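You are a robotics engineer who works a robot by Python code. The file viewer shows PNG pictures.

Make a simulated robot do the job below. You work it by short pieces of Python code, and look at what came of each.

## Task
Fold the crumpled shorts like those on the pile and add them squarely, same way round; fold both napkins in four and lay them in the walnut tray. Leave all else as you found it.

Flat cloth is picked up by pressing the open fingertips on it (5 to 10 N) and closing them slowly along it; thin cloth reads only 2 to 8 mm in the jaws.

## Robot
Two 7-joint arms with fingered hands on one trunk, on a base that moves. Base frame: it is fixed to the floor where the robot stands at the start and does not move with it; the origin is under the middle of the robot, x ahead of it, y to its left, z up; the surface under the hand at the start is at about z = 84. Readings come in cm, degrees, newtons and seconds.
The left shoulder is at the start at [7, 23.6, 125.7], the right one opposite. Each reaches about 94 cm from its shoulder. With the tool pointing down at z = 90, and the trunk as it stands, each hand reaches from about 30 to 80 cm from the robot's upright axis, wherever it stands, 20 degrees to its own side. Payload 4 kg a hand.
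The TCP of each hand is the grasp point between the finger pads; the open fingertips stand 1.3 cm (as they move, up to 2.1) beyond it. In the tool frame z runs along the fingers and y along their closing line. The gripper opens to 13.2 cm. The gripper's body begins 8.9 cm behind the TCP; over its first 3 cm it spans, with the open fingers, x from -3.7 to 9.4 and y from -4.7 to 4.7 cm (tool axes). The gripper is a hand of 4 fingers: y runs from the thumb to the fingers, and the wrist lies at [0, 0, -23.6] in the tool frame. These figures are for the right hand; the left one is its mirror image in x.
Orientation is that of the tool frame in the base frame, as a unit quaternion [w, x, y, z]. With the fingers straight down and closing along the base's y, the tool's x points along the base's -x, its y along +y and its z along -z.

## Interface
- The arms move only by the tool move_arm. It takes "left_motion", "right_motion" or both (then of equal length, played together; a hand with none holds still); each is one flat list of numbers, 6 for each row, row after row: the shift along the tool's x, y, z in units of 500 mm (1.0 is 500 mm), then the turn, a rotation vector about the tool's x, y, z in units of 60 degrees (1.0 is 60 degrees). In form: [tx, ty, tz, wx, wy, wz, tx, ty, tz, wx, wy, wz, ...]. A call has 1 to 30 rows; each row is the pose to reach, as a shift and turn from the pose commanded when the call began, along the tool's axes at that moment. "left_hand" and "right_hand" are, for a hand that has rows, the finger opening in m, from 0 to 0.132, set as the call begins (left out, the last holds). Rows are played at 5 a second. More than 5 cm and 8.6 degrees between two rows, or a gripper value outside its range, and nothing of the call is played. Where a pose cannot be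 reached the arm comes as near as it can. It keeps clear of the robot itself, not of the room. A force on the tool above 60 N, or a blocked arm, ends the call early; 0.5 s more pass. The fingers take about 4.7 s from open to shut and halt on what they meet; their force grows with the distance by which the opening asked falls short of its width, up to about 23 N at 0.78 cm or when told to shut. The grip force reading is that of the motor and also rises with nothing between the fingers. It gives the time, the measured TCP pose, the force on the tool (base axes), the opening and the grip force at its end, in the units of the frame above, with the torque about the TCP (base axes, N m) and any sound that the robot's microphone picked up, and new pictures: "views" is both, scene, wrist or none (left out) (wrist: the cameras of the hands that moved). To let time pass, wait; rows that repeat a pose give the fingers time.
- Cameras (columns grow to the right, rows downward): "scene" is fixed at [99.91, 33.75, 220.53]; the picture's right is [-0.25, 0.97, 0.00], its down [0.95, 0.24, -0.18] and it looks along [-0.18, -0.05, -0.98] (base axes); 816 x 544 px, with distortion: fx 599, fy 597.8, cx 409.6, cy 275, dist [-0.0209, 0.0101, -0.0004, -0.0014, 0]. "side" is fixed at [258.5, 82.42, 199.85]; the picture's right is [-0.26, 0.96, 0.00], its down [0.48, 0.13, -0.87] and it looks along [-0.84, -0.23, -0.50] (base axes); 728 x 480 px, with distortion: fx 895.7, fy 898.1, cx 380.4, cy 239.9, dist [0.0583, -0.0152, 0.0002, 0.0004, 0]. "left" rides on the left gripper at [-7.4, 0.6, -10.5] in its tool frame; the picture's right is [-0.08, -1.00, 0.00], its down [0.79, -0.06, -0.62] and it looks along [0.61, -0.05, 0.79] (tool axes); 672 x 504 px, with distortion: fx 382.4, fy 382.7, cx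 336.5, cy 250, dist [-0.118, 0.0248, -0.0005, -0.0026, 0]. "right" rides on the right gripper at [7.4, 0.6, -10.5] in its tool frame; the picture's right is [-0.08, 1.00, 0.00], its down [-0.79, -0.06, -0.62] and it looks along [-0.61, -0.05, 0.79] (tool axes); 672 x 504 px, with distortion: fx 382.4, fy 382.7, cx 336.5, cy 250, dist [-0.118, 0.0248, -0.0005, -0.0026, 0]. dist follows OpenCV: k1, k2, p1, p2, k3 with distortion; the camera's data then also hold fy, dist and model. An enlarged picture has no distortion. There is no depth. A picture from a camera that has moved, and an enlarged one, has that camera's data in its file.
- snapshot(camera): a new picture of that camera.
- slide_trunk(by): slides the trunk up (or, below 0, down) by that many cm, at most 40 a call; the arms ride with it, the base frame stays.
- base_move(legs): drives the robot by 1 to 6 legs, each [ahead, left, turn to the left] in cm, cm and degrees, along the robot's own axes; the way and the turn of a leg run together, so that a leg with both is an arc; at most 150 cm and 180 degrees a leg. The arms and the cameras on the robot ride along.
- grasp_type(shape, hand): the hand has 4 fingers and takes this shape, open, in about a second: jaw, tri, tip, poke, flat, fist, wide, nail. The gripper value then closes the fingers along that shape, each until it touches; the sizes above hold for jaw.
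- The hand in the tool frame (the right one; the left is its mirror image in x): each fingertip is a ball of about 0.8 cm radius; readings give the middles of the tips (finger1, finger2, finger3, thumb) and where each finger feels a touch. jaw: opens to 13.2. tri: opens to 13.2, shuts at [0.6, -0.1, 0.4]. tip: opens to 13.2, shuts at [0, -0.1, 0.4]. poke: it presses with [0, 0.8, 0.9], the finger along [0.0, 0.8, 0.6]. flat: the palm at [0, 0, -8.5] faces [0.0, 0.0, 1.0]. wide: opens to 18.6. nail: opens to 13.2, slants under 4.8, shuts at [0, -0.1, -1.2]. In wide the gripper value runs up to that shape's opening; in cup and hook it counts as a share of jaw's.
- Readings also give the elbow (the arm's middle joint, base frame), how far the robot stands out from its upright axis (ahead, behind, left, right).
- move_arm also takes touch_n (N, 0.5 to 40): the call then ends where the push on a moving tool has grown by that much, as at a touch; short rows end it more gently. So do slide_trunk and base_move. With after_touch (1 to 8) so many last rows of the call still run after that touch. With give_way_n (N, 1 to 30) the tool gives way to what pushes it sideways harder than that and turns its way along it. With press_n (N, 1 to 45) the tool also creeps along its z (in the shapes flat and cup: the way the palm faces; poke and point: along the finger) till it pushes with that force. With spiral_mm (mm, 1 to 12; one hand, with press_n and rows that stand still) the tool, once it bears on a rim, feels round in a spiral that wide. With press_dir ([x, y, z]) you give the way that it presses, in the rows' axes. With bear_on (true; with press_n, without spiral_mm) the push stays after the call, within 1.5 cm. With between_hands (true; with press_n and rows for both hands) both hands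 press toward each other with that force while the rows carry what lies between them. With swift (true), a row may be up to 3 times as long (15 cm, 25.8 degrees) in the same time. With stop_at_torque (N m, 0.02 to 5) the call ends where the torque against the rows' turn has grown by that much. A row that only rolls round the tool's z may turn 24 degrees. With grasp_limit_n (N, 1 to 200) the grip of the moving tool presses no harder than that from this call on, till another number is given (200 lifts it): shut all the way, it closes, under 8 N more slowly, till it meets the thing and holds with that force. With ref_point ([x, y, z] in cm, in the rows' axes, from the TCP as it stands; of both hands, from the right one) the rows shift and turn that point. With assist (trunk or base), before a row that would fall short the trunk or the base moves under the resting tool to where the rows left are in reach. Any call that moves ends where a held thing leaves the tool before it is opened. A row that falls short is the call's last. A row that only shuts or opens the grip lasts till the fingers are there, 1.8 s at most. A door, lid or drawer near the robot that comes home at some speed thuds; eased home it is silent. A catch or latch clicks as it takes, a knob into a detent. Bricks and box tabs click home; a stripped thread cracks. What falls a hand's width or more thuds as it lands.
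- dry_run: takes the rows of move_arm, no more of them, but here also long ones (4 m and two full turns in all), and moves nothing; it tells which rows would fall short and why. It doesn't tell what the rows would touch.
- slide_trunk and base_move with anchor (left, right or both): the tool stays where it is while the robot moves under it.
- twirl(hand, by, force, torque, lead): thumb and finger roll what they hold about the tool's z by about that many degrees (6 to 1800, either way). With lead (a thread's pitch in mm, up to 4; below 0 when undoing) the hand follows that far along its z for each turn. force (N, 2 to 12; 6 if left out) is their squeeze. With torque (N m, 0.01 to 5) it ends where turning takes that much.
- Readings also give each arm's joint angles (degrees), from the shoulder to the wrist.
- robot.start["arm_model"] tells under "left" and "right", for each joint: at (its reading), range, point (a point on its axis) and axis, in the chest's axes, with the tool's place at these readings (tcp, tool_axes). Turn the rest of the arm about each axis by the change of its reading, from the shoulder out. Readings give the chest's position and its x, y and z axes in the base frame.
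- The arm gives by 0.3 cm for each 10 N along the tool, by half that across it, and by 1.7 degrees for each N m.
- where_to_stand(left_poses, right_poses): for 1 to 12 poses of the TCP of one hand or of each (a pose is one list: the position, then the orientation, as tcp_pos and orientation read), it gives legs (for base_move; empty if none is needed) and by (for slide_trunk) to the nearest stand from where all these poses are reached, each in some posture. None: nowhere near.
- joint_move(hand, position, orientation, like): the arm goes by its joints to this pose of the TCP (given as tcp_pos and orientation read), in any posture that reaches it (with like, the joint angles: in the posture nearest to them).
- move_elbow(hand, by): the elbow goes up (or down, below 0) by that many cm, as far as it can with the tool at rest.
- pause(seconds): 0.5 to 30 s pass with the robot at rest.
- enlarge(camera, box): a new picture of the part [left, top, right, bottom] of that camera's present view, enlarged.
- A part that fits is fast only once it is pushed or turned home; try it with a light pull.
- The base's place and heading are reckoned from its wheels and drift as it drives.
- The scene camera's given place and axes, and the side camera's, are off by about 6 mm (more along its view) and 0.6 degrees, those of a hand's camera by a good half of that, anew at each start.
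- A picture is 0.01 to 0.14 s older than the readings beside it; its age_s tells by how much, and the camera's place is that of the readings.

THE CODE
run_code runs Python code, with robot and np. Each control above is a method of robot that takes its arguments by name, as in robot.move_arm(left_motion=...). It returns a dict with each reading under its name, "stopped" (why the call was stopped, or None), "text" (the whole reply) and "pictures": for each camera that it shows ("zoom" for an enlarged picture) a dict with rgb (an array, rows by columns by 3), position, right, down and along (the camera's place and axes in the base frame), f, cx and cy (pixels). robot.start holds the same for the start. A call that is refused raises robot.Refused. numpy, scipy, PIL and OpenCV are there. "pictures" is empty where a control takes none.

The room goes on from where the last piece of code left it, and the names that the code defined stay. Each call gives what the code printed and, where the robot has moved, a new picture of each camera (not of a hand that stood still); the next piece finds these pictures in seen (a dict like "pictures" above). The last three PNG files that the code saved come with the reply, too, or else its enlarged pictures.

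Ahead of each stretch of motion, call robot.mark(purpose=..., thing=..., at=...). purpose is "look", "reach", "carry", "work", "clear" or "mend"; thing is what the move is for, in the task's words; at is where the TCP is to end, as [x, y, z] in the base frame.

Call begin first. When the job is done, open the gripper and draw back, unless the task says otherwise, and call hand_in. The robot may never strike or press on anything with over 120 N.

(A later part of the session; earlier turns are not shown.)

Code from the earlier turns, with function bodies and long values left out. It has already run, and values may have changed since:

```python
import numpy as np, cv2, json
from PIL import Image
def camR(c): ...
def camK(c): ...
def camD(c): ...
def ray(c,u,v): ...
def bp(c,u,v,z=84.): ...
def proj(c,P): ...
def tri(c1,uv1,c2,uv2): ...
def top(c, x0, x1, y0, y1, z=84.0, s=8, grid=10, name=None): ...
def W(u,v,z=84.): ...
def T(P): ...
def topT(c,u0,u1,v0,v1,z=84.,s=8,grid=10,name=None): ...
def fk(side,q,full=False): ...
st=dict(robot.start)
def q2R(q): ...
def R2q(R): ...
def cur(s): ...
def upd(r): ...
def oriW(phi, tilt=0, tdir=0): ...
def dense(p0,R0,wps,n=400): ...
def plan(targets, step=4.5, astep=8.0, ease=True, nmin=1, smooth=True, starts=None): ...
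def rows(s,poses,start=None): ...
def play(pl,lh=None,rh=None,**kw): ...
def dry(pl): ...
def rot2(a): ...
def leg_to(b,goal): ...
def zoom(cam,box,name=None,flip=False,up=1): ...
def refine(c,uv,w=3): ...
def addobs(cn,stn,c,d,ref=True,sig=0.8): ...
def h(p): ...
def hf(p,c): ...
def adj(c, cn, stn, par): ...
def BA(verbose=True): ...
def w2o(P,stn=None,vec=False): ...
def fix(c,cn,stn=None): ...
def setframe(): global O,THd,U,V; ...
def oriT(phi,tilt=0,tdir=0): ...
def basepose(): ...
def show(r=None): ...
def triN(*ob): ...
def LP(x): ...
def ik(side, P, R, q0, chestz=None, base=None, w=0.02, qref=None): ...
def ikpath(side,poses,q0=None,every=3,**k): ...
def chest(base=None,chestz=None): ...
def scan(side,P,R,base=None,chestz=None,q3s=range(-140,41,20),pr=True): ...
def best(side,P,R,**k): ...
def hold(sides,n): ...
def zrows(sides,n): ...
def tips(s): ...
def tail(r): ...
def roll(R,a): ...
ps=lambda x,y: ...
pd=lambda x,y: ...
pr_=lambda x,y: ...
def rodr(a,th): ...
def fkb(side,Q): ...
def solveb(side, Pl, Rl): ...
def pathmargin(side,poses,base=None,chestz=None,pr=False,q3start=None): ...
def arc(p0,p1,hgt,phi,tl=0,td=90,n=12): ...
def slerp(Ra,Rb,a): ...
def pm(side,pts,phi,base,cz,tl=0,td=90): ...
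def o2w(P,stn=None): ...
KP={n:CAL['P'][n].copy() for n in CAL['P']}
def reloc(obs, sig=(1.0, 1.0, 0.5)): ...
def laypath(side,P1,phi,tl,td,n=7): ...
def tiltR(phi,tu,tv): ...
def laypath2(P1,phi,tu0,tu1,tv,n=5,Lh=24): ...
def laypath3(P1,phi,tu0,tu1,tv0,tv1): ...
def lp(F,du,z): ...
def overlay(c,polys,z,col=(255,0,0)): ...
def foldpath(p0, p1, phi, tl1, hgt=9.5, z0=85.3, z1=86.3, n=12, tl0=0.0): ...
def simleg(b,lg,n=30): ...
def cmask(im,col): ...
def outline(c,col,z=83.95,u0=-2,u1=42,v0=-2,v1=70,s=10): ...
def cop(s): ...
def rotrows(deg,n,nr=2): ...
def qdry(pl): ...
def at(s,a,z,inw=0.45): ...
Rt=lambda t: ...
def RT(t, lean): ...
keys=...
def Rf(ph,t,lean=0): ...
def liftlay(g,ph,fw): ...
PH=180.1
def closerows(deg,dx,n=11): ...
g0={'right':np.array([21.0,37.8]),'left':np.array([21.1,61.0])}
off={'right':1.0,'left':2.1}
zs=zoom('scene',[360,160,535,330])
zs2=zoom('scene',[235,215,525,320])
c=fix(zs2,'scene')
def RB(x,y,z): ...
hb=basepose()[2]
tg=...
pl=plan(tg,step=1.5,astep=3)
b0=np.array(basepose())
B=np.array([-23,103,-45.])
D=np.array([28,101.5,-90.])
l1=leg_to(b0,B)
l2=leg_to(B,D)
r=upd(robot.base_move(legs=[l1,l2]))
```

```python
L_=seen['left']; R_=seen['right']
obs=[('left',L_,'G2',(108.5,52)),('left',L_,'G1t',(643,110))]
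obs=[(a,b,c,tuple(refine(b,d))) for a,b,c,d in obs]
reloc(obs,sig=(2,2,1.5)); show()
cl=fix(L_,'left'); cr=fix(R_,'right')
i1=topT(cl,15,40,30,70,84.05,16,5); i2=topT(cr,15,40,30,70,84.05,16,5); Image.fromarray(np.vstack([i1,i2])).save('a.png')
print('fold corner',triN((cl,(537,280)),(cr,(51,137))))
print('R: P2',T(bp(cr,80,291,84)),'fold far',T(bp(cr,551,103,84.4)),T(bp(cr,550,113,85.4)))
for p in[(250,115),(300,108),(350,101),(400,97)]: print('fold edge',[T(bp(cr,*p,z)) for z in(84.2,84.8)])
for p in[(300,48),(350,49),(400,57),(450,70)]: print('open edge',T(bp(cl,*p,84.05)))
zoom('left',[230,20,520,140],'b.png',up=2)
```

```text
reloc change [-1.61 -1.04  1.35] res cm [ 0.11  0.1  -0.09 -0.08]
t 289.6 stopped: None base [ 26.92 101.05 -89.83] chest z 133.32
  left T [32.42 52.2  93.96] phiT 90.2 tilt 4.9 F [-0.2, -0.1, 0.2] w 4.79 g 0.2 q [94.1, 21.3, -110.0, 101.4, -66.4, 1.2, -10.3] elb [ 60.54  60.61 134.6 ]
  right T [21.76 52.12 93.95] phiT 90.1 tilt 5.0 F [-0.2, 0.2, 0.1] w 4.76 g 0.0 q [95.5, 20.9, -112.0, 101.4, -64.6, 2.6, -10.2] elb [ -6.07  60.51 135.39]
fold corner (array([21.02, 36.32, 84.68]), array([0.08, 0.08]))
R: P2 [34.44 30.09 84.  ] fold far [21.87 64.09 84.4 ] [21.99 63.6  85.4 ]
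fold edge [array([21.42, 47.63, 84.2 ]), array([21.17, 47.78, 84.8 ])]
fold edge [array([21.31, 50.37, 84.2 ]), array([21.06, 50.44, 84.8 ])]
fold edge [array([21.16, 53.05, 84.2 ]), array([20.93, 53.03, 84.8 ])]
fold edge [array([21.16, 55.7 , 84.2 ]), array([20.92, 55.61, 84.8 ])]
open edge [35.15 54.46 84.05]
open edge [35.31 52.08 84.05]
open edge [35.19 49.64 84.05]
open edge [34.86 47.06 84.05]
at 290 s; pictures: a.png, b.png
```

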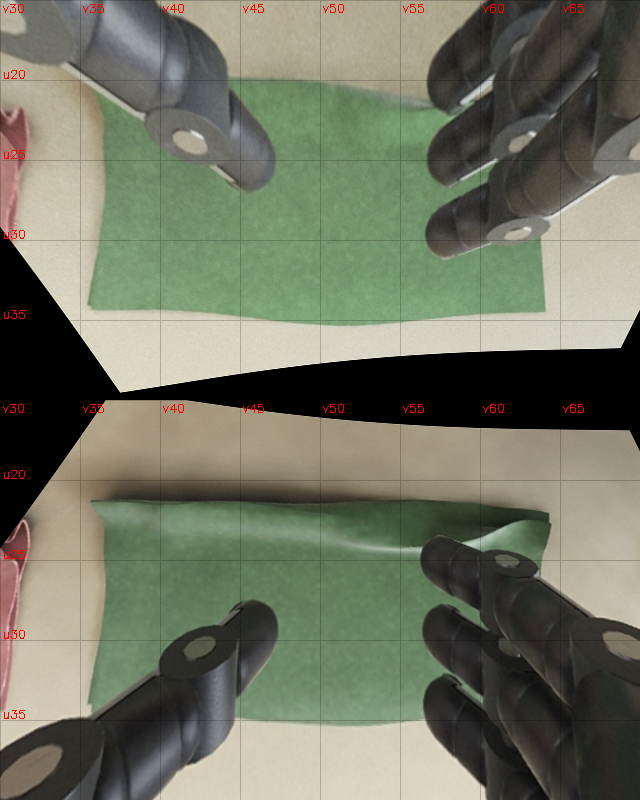

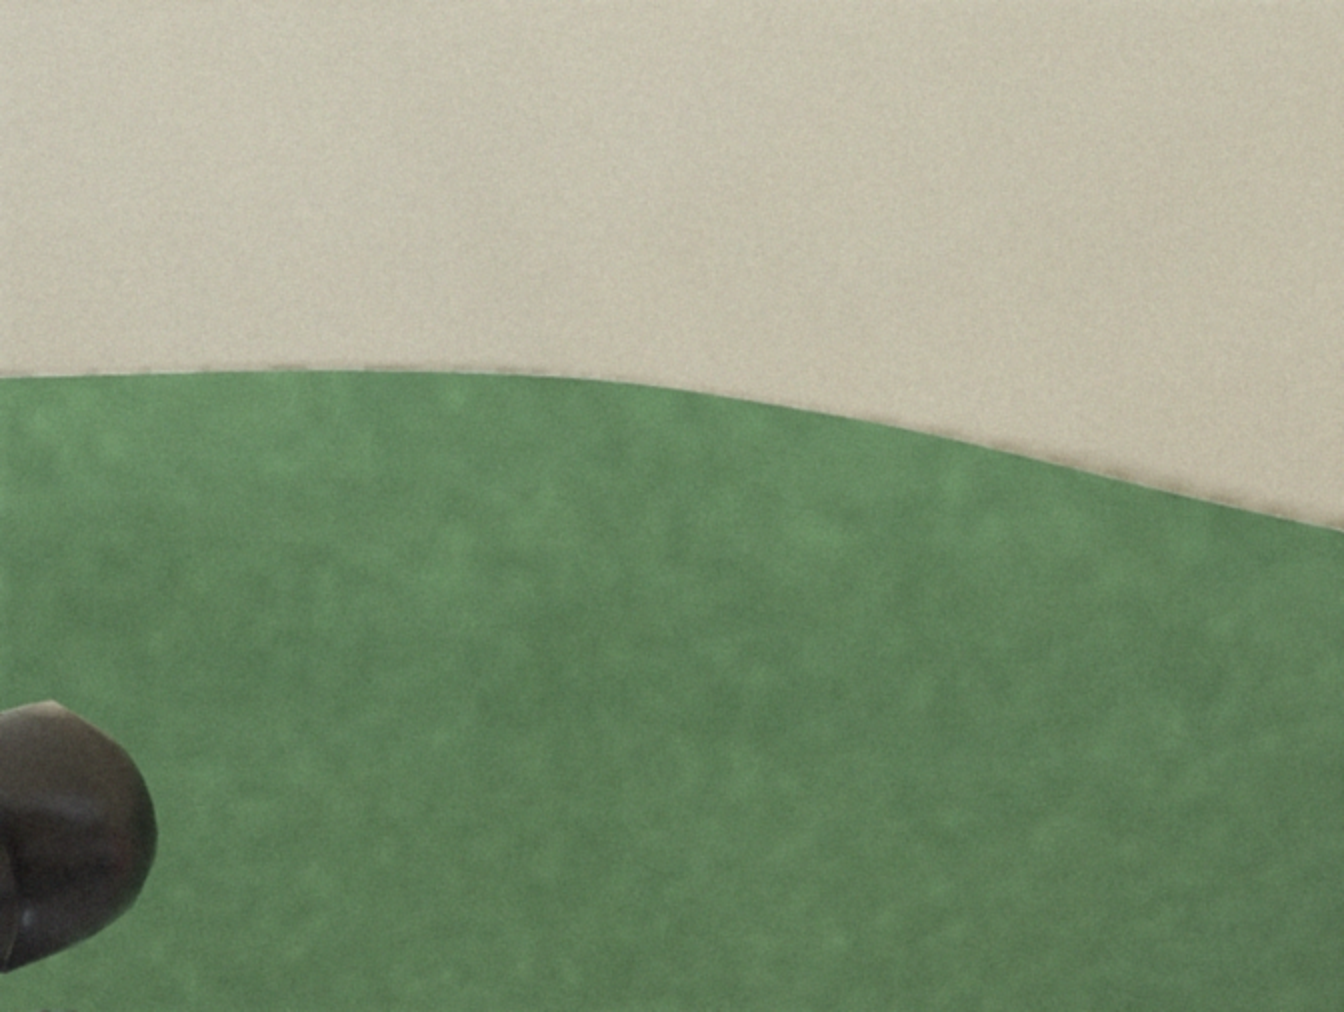

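```python
PH=90.8; nrm=np.array([np.cos(np.radians(PH-180)),np.sin(np.radians(PH-180))]); tv=np.array([-nrm[1],nrm[0]])
gL=np.array([32.7,50.0]); gR=np.array([22.25,50.25]); LEAN={'left':-2.3,'right':5.0}
RL0=Rf(PH,-0.8,LEAN['left']); RR0=Rf(PH,-0.8,LEAN['right'])
tg={'left':[(W(gL[0],gL[1]+0.3,89),RL0),(W(*gL,86.4),RL0)],'right':[(W(gR[0],gR[1]+0.3,89),RR0),(W(*gR,86.4),RR0)]}
pl=plan(tg,step=2.0); print(qdry(pl)[:40])
robot.mark(purpose='reach',thing='green napkin',at=LP(W(*gR,85.45)))
r=play(pl); show(r)
if not r['stopped']:
    r=upd(robot.move_arm(**zrows(['left','right'],7),press_n=9)); show(r)
    for s in('left','right'): print(s,cop(s),tips(s),r.get(s+'_touch'))
zoom('side',[325,205,465,290],'a.png',up=2)
```

```text
every row is in reach
left fingertips at
t 291.5 stopped: None base [ 26.92 101.05 -89.83] chest z 133.32
  left T [32.72 50.06 86.38] phiT 90.9 tilt 2.3 F [0.0, 0.1, 0.4] w 4.79 g 0.1 q [86.9, 15.8, -114.4, 88.5, -62.8, -1.1, -16.5] elb [ 57.41  59.98 130.21]
  right T [22.27 50.28 86.4 ] phiT 90.7 tilt 5.2 F [-0.2, 0.4, 0.1] w 4.76 g 0.0 q [87.6, 16.8, -115.7, 90.0, -59.1, -0.2, -17.4] elb [ -3.72  59.9  130.59]
t 293.3 stopped: None base [ 26.92 101.05 -89.83] chest z 133.34
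  left T [32.63 50.06 85.34] phiT 90.9 tilt 2.2 F [0.3, 0.6, 10.0] w 4.78 g 0.1 q [85.7, 15.0, -114.9, 86.6, -62.1, -1.3, -17.3] elb [ 56.89  59.98 129.5 ]
  right T [22.36 50.23 85.44] phiT 90.7 tilt 4.8 F [-1.1, 0.0, 10.2] w 4.79 g 0.0 q [86.5, 15.8, -116.1, 88.0, -58.6, -0.2, -18.3] elb [ -3.19  59.92 129.9 ]
left {'Ft': array([ -0.1,   0.6, -10. ]), 'Mt': array([-13. , -16. ,   1.3]), 'y': np.float64(1.22), 'x': np.float64(-1.59)} [[34.79 53.26 84.84]
 [32.58 53.33 84.91]
 [30.25 53.18 84.99]
 [32.65 46.73 84.99]] None
right {'Ft': array([  0.2,   0.6, -10.2]), 'Mt': array([-18.6,  19.5,   0.9]), 'y': np.float64(1.74), 'x': np.float64(1.88)} [[20.06 53.42 84.81]
 [22.33 53.41 85.01]
 [24.68 53.46 85.22]
 [22.44 46.87 85.1 ]] [[2.81, 3.14, 1.44], None, None, None]
at 293 s; pictures: scene, right, left, side, a.png
```

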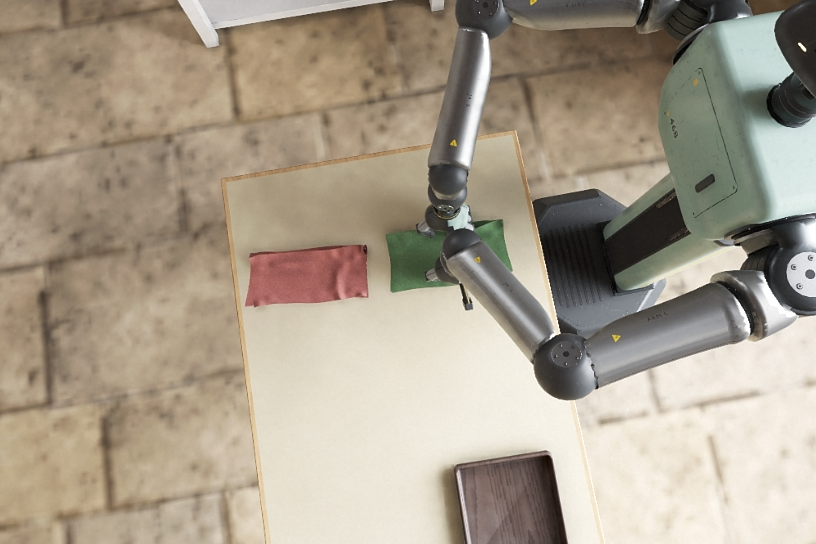

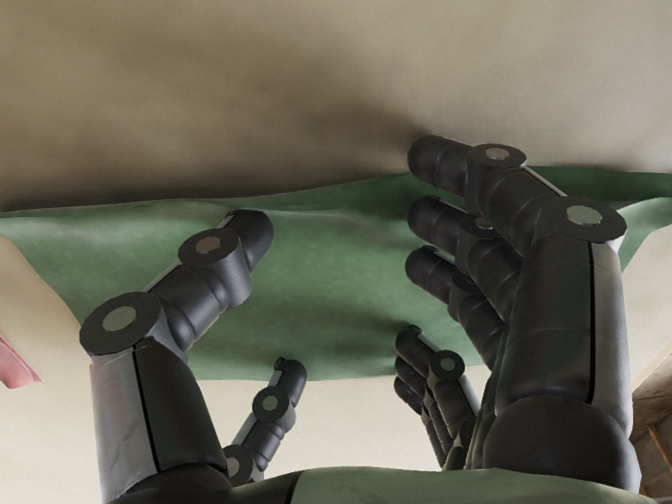

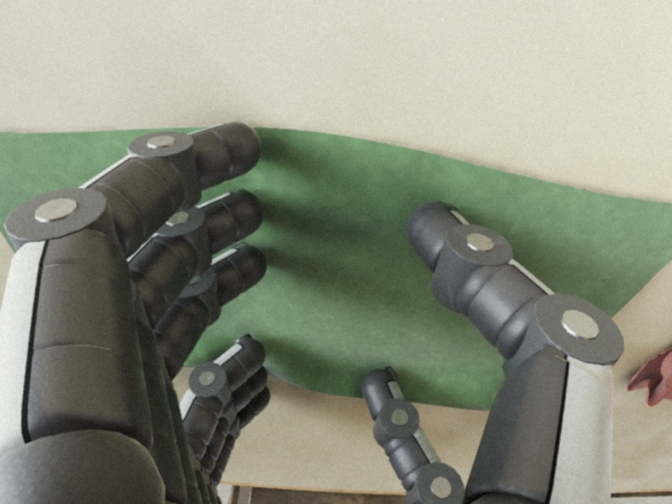

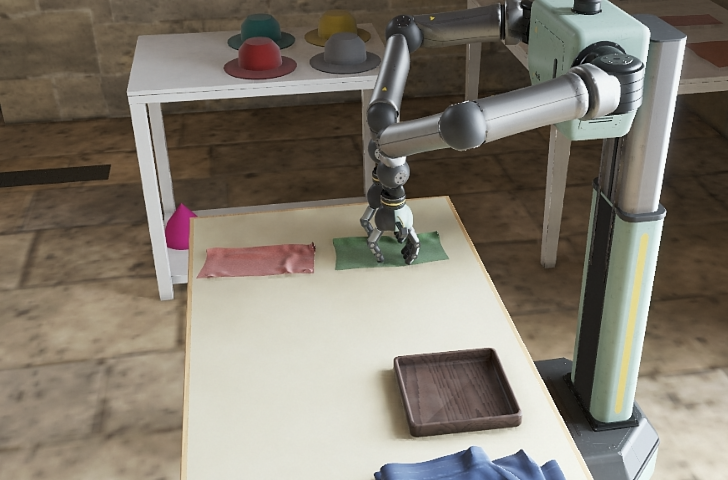

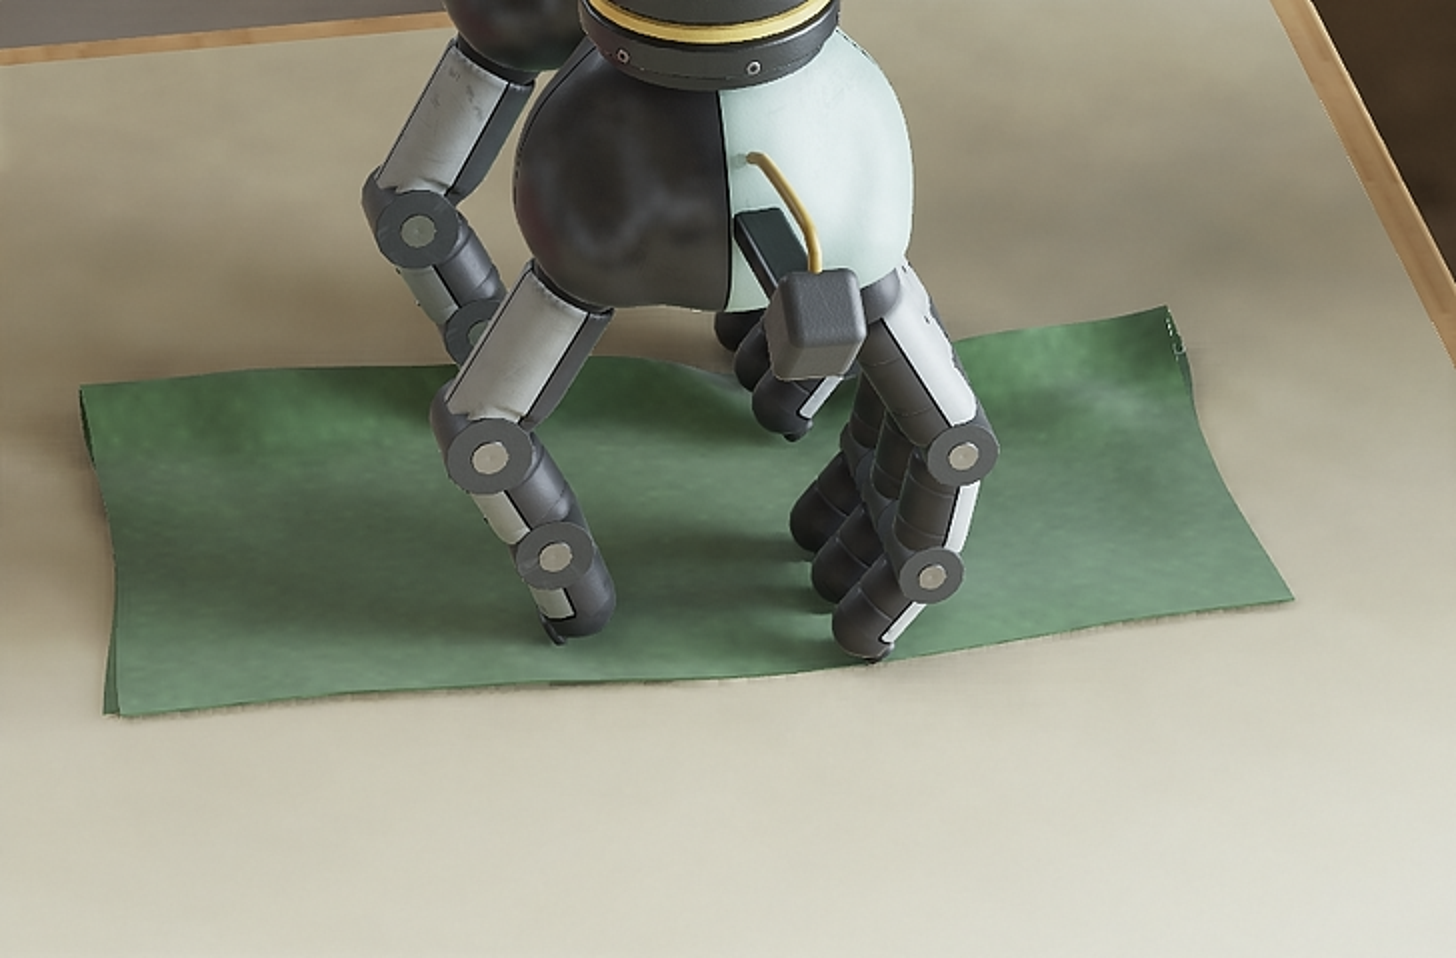

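```python
def rr(dx,dy,n=3): return [0,0,0,dx/60,dy/60,0]*n
r=upd(robot.move_arm(left_motion=rr(-0.25,-0.6),right_motion=rr(-0.4,1.3),press_n=9.5)); show(r)
for s in('left','right'): print(s,cop(s),tips(s)[:,2],r.get(s+'_touch'))
```

```text
t 294.5 stopped: None base [ 26.92 101.05 -89.83] chest z 133.33
  left T [32.62 50.04 85.35] phiT 90.9 tilt 1.6 F [-0.5, 0.9, 9.3] w 4.74 g 0.1 q [85.8, 14.5, -115.0, 86.4, -62.6, -1.4, -17.0] elb [ 56.61  59.85 129.5 ]
  right T [22.39 50.16 85.42] phiT 90.7 tilt 3.6 F [-0.3, -0.1, 9.0] w 4.73 g 0.0 q [86.7, 14.4, -116.3, 86.9, -59.9, 0.3, -17.9] elb [ -2.39  59.73 129.98]
left {'Ft': array([ 0.3,  1.2, -9.3]), 'Mt': array([ -0.7, -14.3,   0.7]), 'y': np.float64(-0.09), 'x': np.float64(-1.59)} [84.88 84.92 84.98 84.86] None
right {'Ft': array([-0.2,  0.2, -9. ]), 'Mt': array([ 7.7, 10.6,  0.8]), 'y': np.float64(-0.88), 'x': np.float64(1.2)} [84.87 85.01 85.16 85.02] [[2.85, 3.26, 1.52], None, None, None]
at 295 s; pictures: scene, side
```

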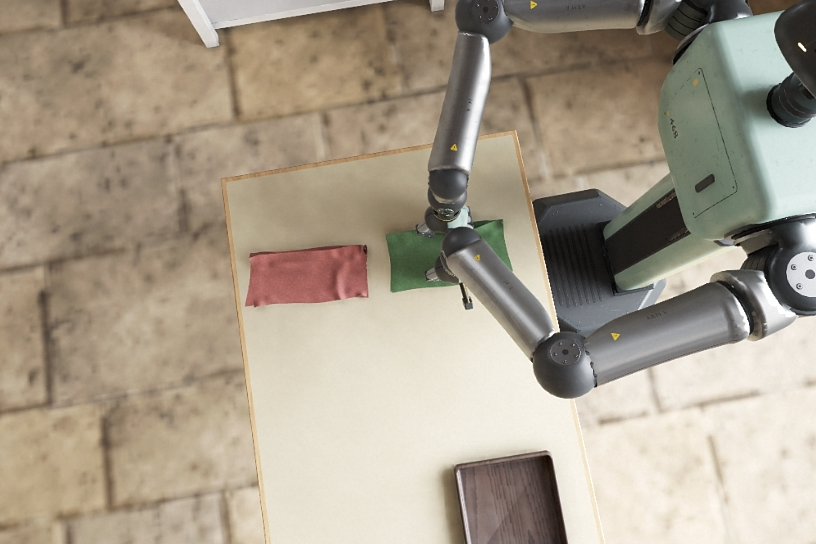

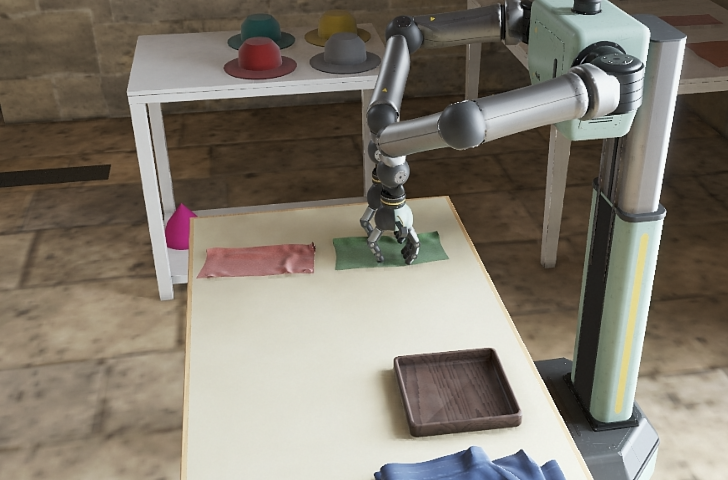

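```python
r=upd(robot.move_arm(left_motion=rr(0,0),right_motion=rr(0.15,1.3),press_n=9.5)); show(r)
for s in('left','right'): print(s,cop(s),tips(s)[:,2],r.get(s+'_touch'))
zoom('scene',[410,190,500,280],'a.png',up=1);
```

```text
t 295.6 stopped: None base [ 26.92 101.05 -89.83] chest z 133.33
  left T [32.62 50.05 85.33] phiT 90.9 tilt 1.6 F [-0.1, 1.0, 8.6] w 4.78 g 0.0 q [85.8, 14.5, -115.0, 86.4, -62.5, -1.4, -17.1] elb [ 56.61  59.85 129.5 ]
  right T [22.44 50.18 85.38] phiT 90.7 tilt 2.4 F [-1.6, 0.4, 8.4] w 4.81 g 0.0 q [86.7, 13.6, -116.5, 86.7, -60.6, -0.3, -17.1] elb [ -1.9   59.65 130.  ]
left {'Ft': array([-0.1,  1.1, -8.6]), 'Mt': array([ 6.9, -9.1,  1. ]), 'y': np.float64(-0.97), 'x': np.float64(-1.05)} [84.85 84.9  84.95 84.97] None
right {'Ft': array([ 1. ,  1.1, -8.4]), 'Mt': array([23.3,  3.9,  2.1]), 'y': np.float64(-2.93), 'x': np.float64(0.3)} [84.84 84.95 85.05 84.86] [[2.84, 3.29, 1.53], None, None, None]
at 296 s; pictures: scene, side, a.png
```

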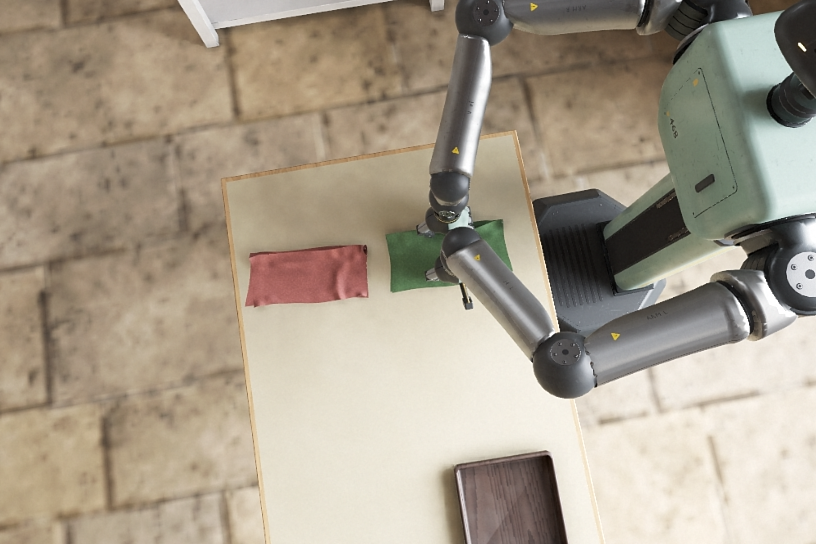

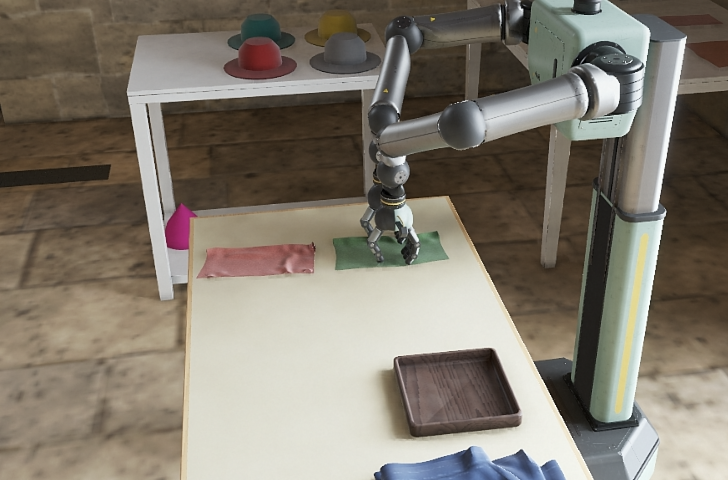

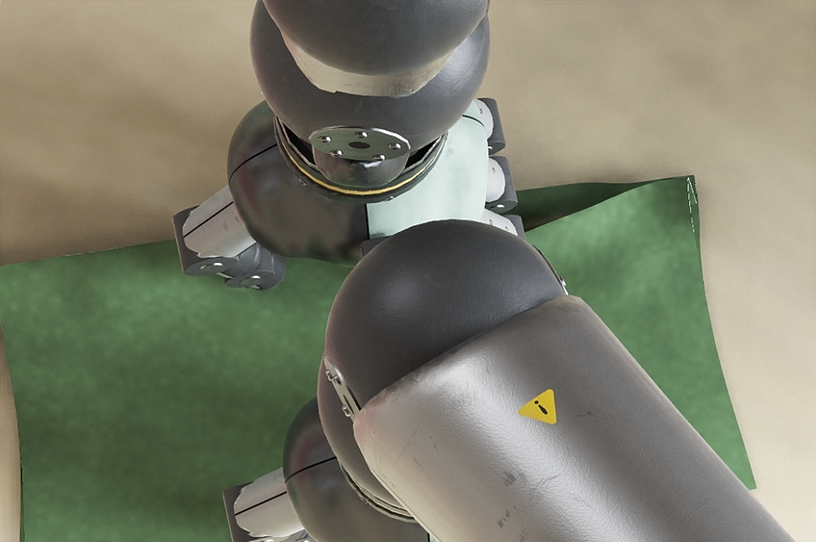

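```python
r=upd(robot.move_arm(left_motion=rr(0.2,0,2),right_motion=rr(0.65,0,2),press_n=9.5))
for s in('left','right'): print(s,cop(s),tips(s)[:,2],r.get(s+'_touch'))
if all(-1.5<cop(s)['y']<1.9 for s in('left','right')):
    r=upd(robot.move_arm(**zrows(['left','right'],12),left_hand=0,right_hand=0,press_n=9,grasp_limit_n=11)); show(r)
    for s in('left','right'): print(s,cop(s),st[s+'_fingertips'],r.get(s+'_touch'))
zoom('side',[325,205,465,290],'a.png',up=2)
```

```text
left {'Ft': array([ 0.4,  1.2, -9.1]), 'Mt': array([ -0.3, -15.2,   0.8]), 'y': np.float64(-0.13), 'x': np.float64(-1.74)} [84.88 84.93 84.98 84.97] None
right {'Ft': array([-0.1,  0.7, -8.8]), 'Mt': array([2.6, 4.3, 0.9]), 'y': np.float64(-0.4), 'x': np.float64(0.49)} [84.93 84.93 85.03 85.01] [[2.86, 3.26, 1.4], None, None, None]
t 302.2 stopped: None base [ 26.92 101.05 -89.83] chest z 133.33
  left T [32.53 50.05 85.39] phiT 90.9 tilt 2.0 F [-1.2, 0.3, 8.9] w 0.0 g 11.1 q [85.7, 14.6, -114.9, 86.4, -62.5, -1.3, -17.2] elb [ 56.61  59.85 129.5 ]
  right T [22.54 50.28 85.37] phiT 91.0 tilt 2.5 F [-0.2, 1.1, 8.7] w 0.2 g 10.6 q [86.7, 13.9, -116.5, 87.6, -60.2, -1.4, -17.0] elb [ -2.09  59.71 130.  ]
left {'Ft': array([ 1.3,  0.9, -8.9]), 'Mt': array([-3.4,  2.9,  2. ]), 'y': np.float64(0.26), 'x': np.float64(0.15)} [[-2.34, 0.01, 0.32], [-0.03, 0.79, 0.63], [2.32, -0.14, 0.53], [0.02, -1.04, 0.29]] None
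right {'Ft': array([-0.6,  1.1, -8.7]), 'Mt': array([ 4. , -4.8, -3.2]), 'y': np.float64(-0.63), 'x': np.float64(-0.46)} [[2.37, -0.25, 0.31], [0.0, 0.42, 0.58], [-2.25, -0.05, 0.54], [-0.01, -1.47, 0.3]] None
at 302 s; pictures: scene, right, left, side, a.png
```

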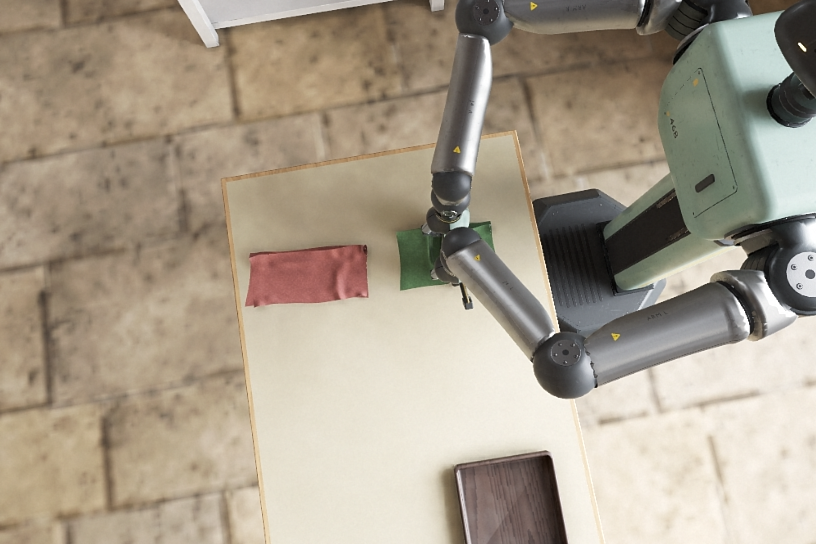

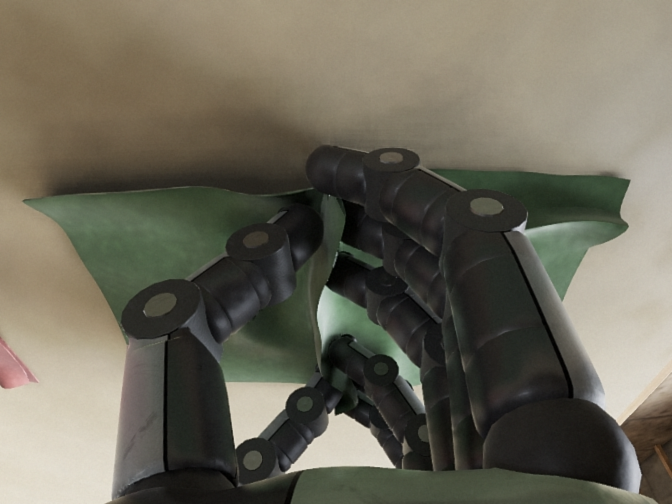

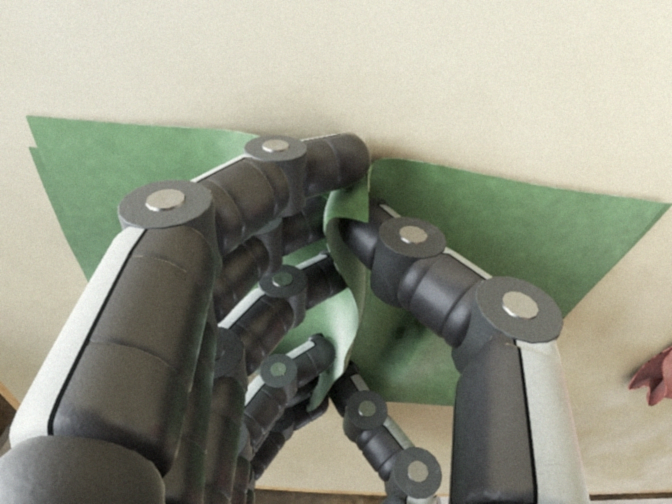

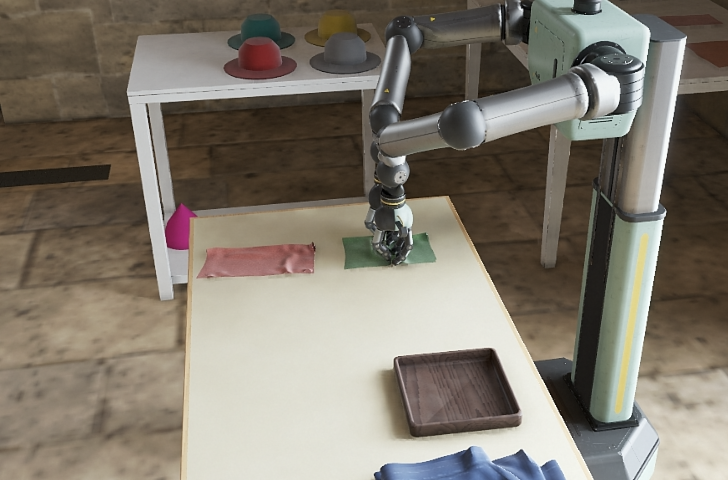

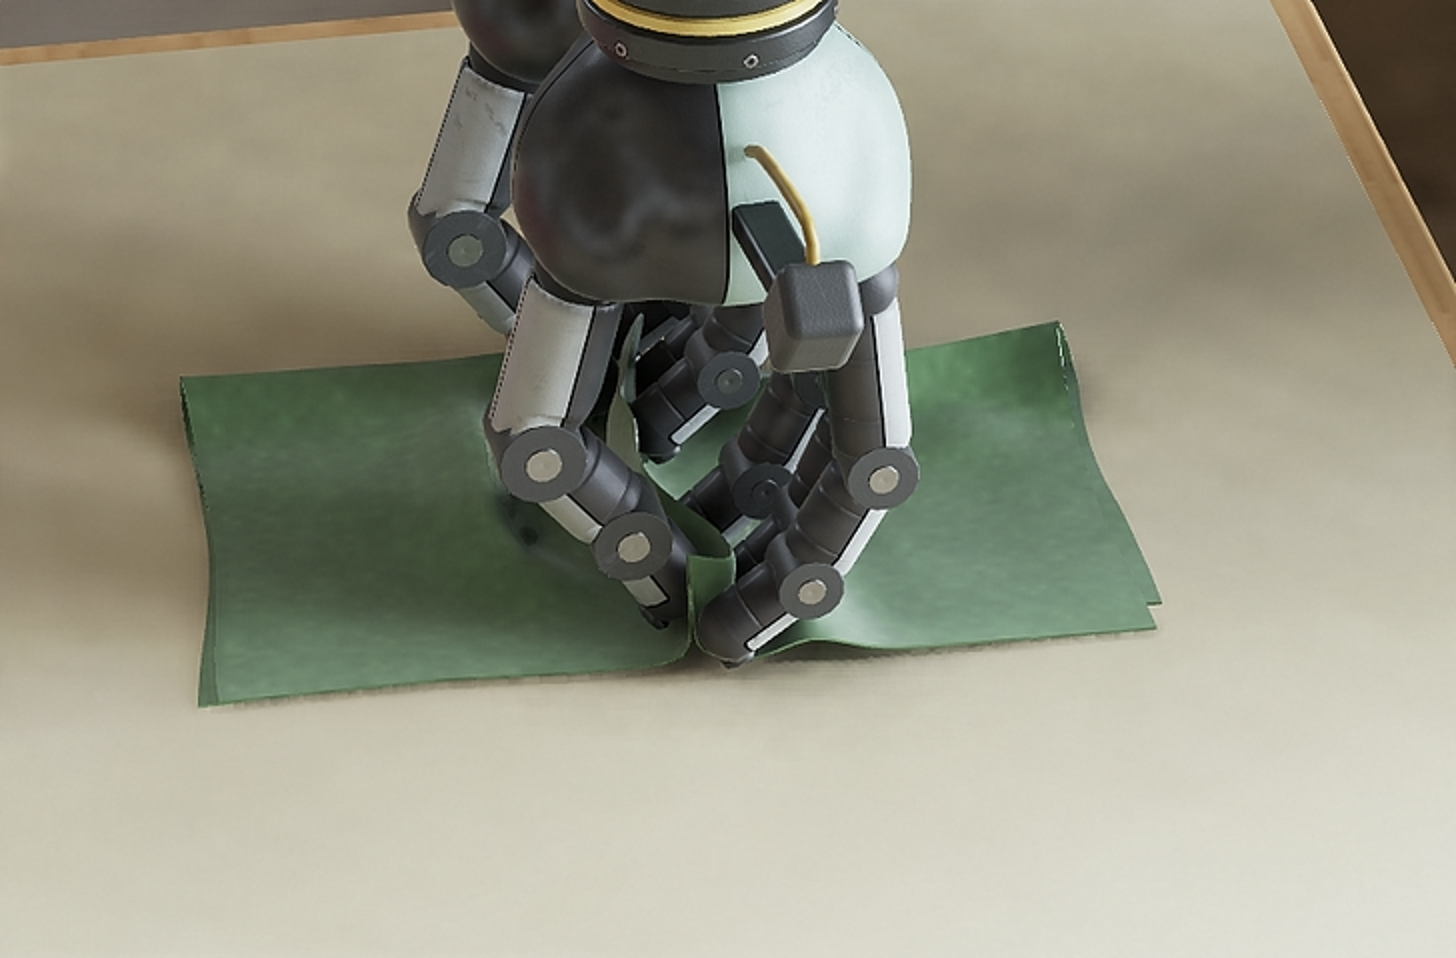

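```python
g0={s:T(cur(s)[0])[:2] for s in('left','right')}; LEAN={'left':-4.5,'right':4.5}
robot.mark(purpose='work',thing='green napkin',at=LP(at('right',0,102,0)))
tg={s:[(at(s,0,90.5,0),Rf(PH,0,LEAN[s]*0.8))] for s in g0}
r=play(plan(tg,step=1.5)); show(r)
zoom('side',[325,195,465,285],'a.png',up=2)
```

```text
t 303.9 stopped: None base [ 26.92 101.05 -89.83] chest z 133.31
  left T [32.63 50.04 90.18] phiT 90.7 tilt 3.3 F [-1.8, -0.5, 0.0] w 0.0 g 11.1 q [90.0, 18.4, -111.6, 93.5, -65.2, -0.7, -14.6] elb [ 58.87  60.16 132.21]
  right T [22.49 50.28 90.1 ] phiT 90.5 tilt 3.6 F [1.6, 0.8, 0.0] w 0.12 g 10.9 q [91.0, 16.9, -113.2, 93.4, -63.6, 0.4, -14.3] elb [ -3.76  59.82 132.7 ]
at 304 s; pictures: scene, right, left, side, a.png
```

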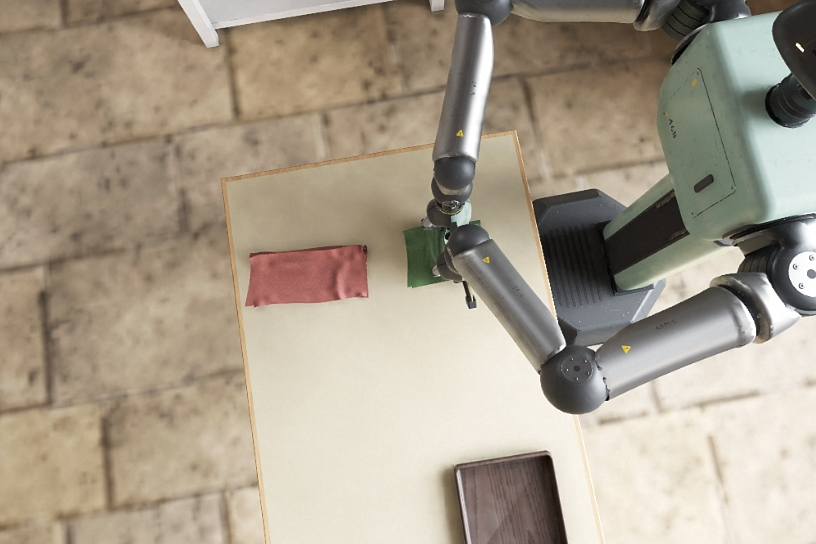

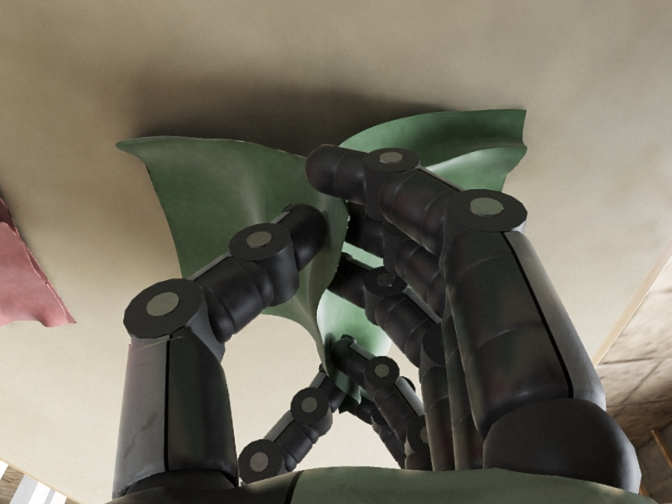

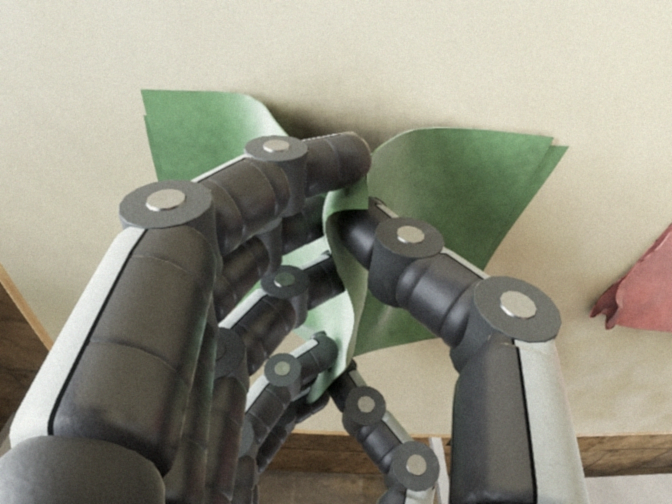

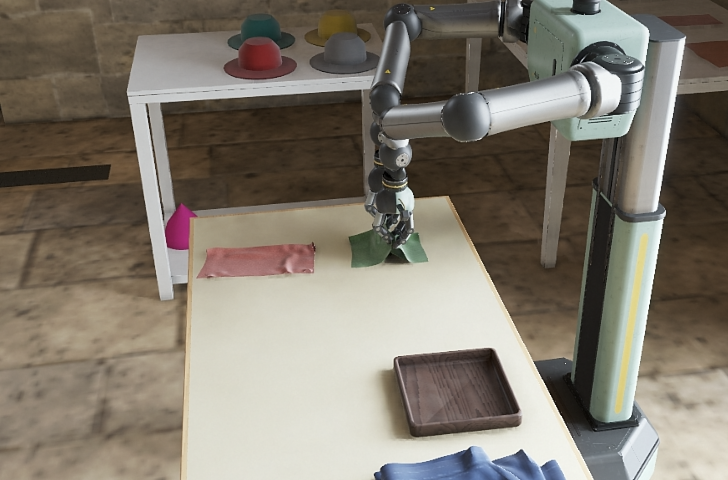

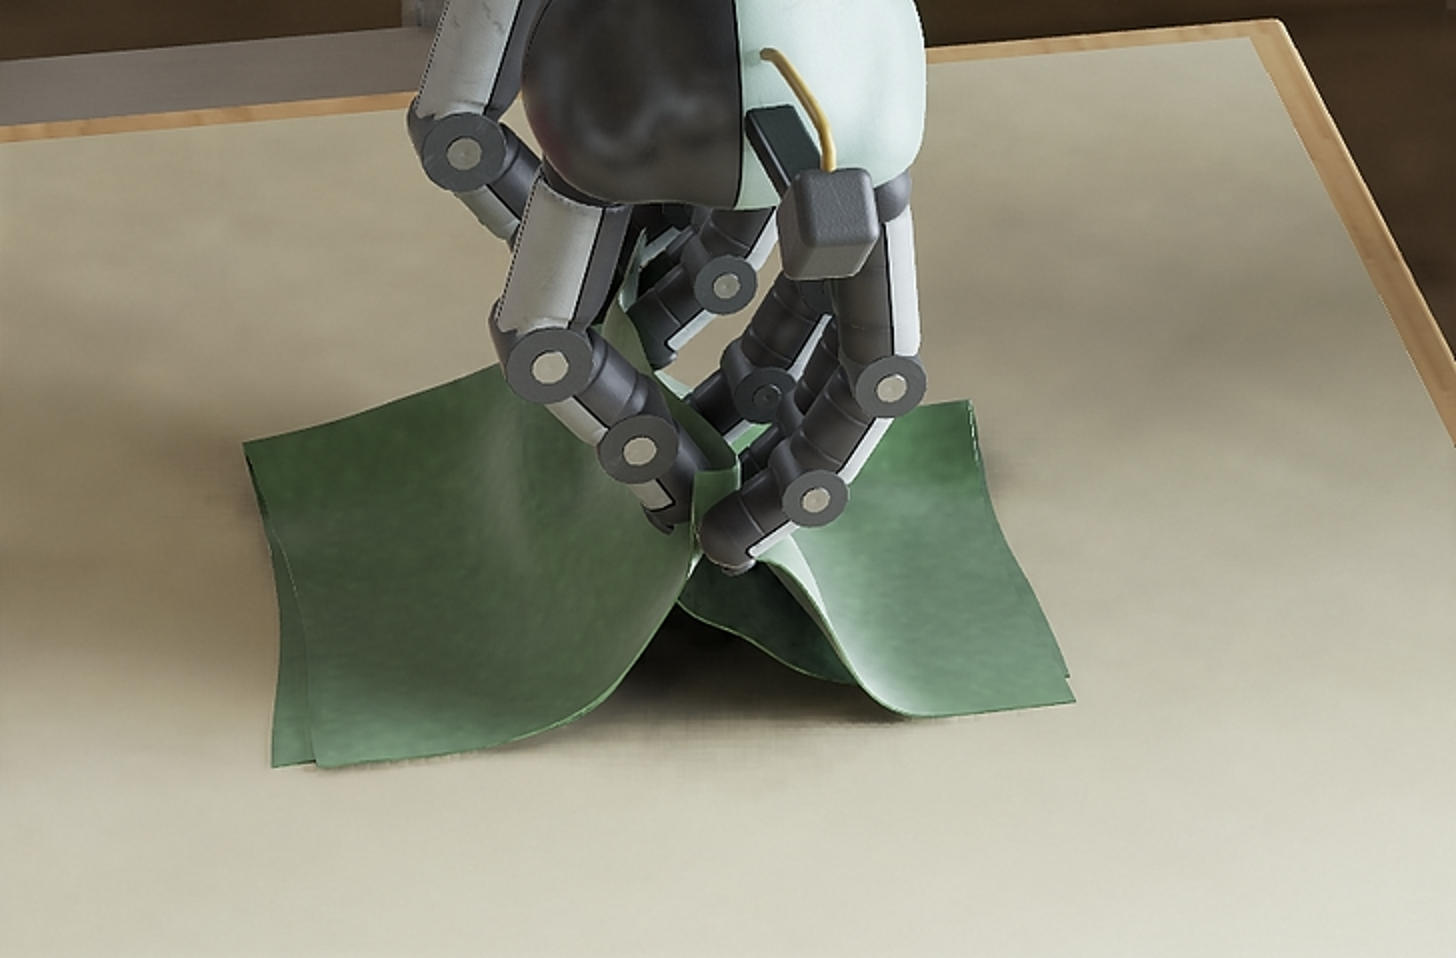

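```python
LEAN={'left':-5.5,'right':5.5}
tg={s:[(at(s,0.5,96.5,0.05),Rf(PH,0,LEAN[s])),(at(s,3.5,102.3,0.05),Rf(PH,0,LEAN[s]))] for s in g0}
r=play(plan(tg,step=1.7)); show(r)
zoom('side',[315,170,455,275],'a.png',up=2)
```

```text
t 306.2 stopped: None base [ 26.92 101.05 -89.83] chest z 133.3
  left T [ 32.59  46.63 102.24] phiT 90.7 tilt 5.9 F [-1.0, 0.1, -0.2] w 0.0 g 10.6 q [103.8, 20.2, -109.5, 94.0, -68.7, 13.3, -14.9] elb [ 59.81  61.19 140.29]
  right T [ 22.65  46.71 102.26] phiT 90.9 tilt 5.4 F [0.9, 0.6, -0.1] w 0.1 g 11.0 q [102.6, 18.6, -107.7, 92.8, -70.5, 12.5, -15.8] elb [ -4.73  60.62 139.81]
at 306 s; pictures: scene, right, left, side, a.png
```

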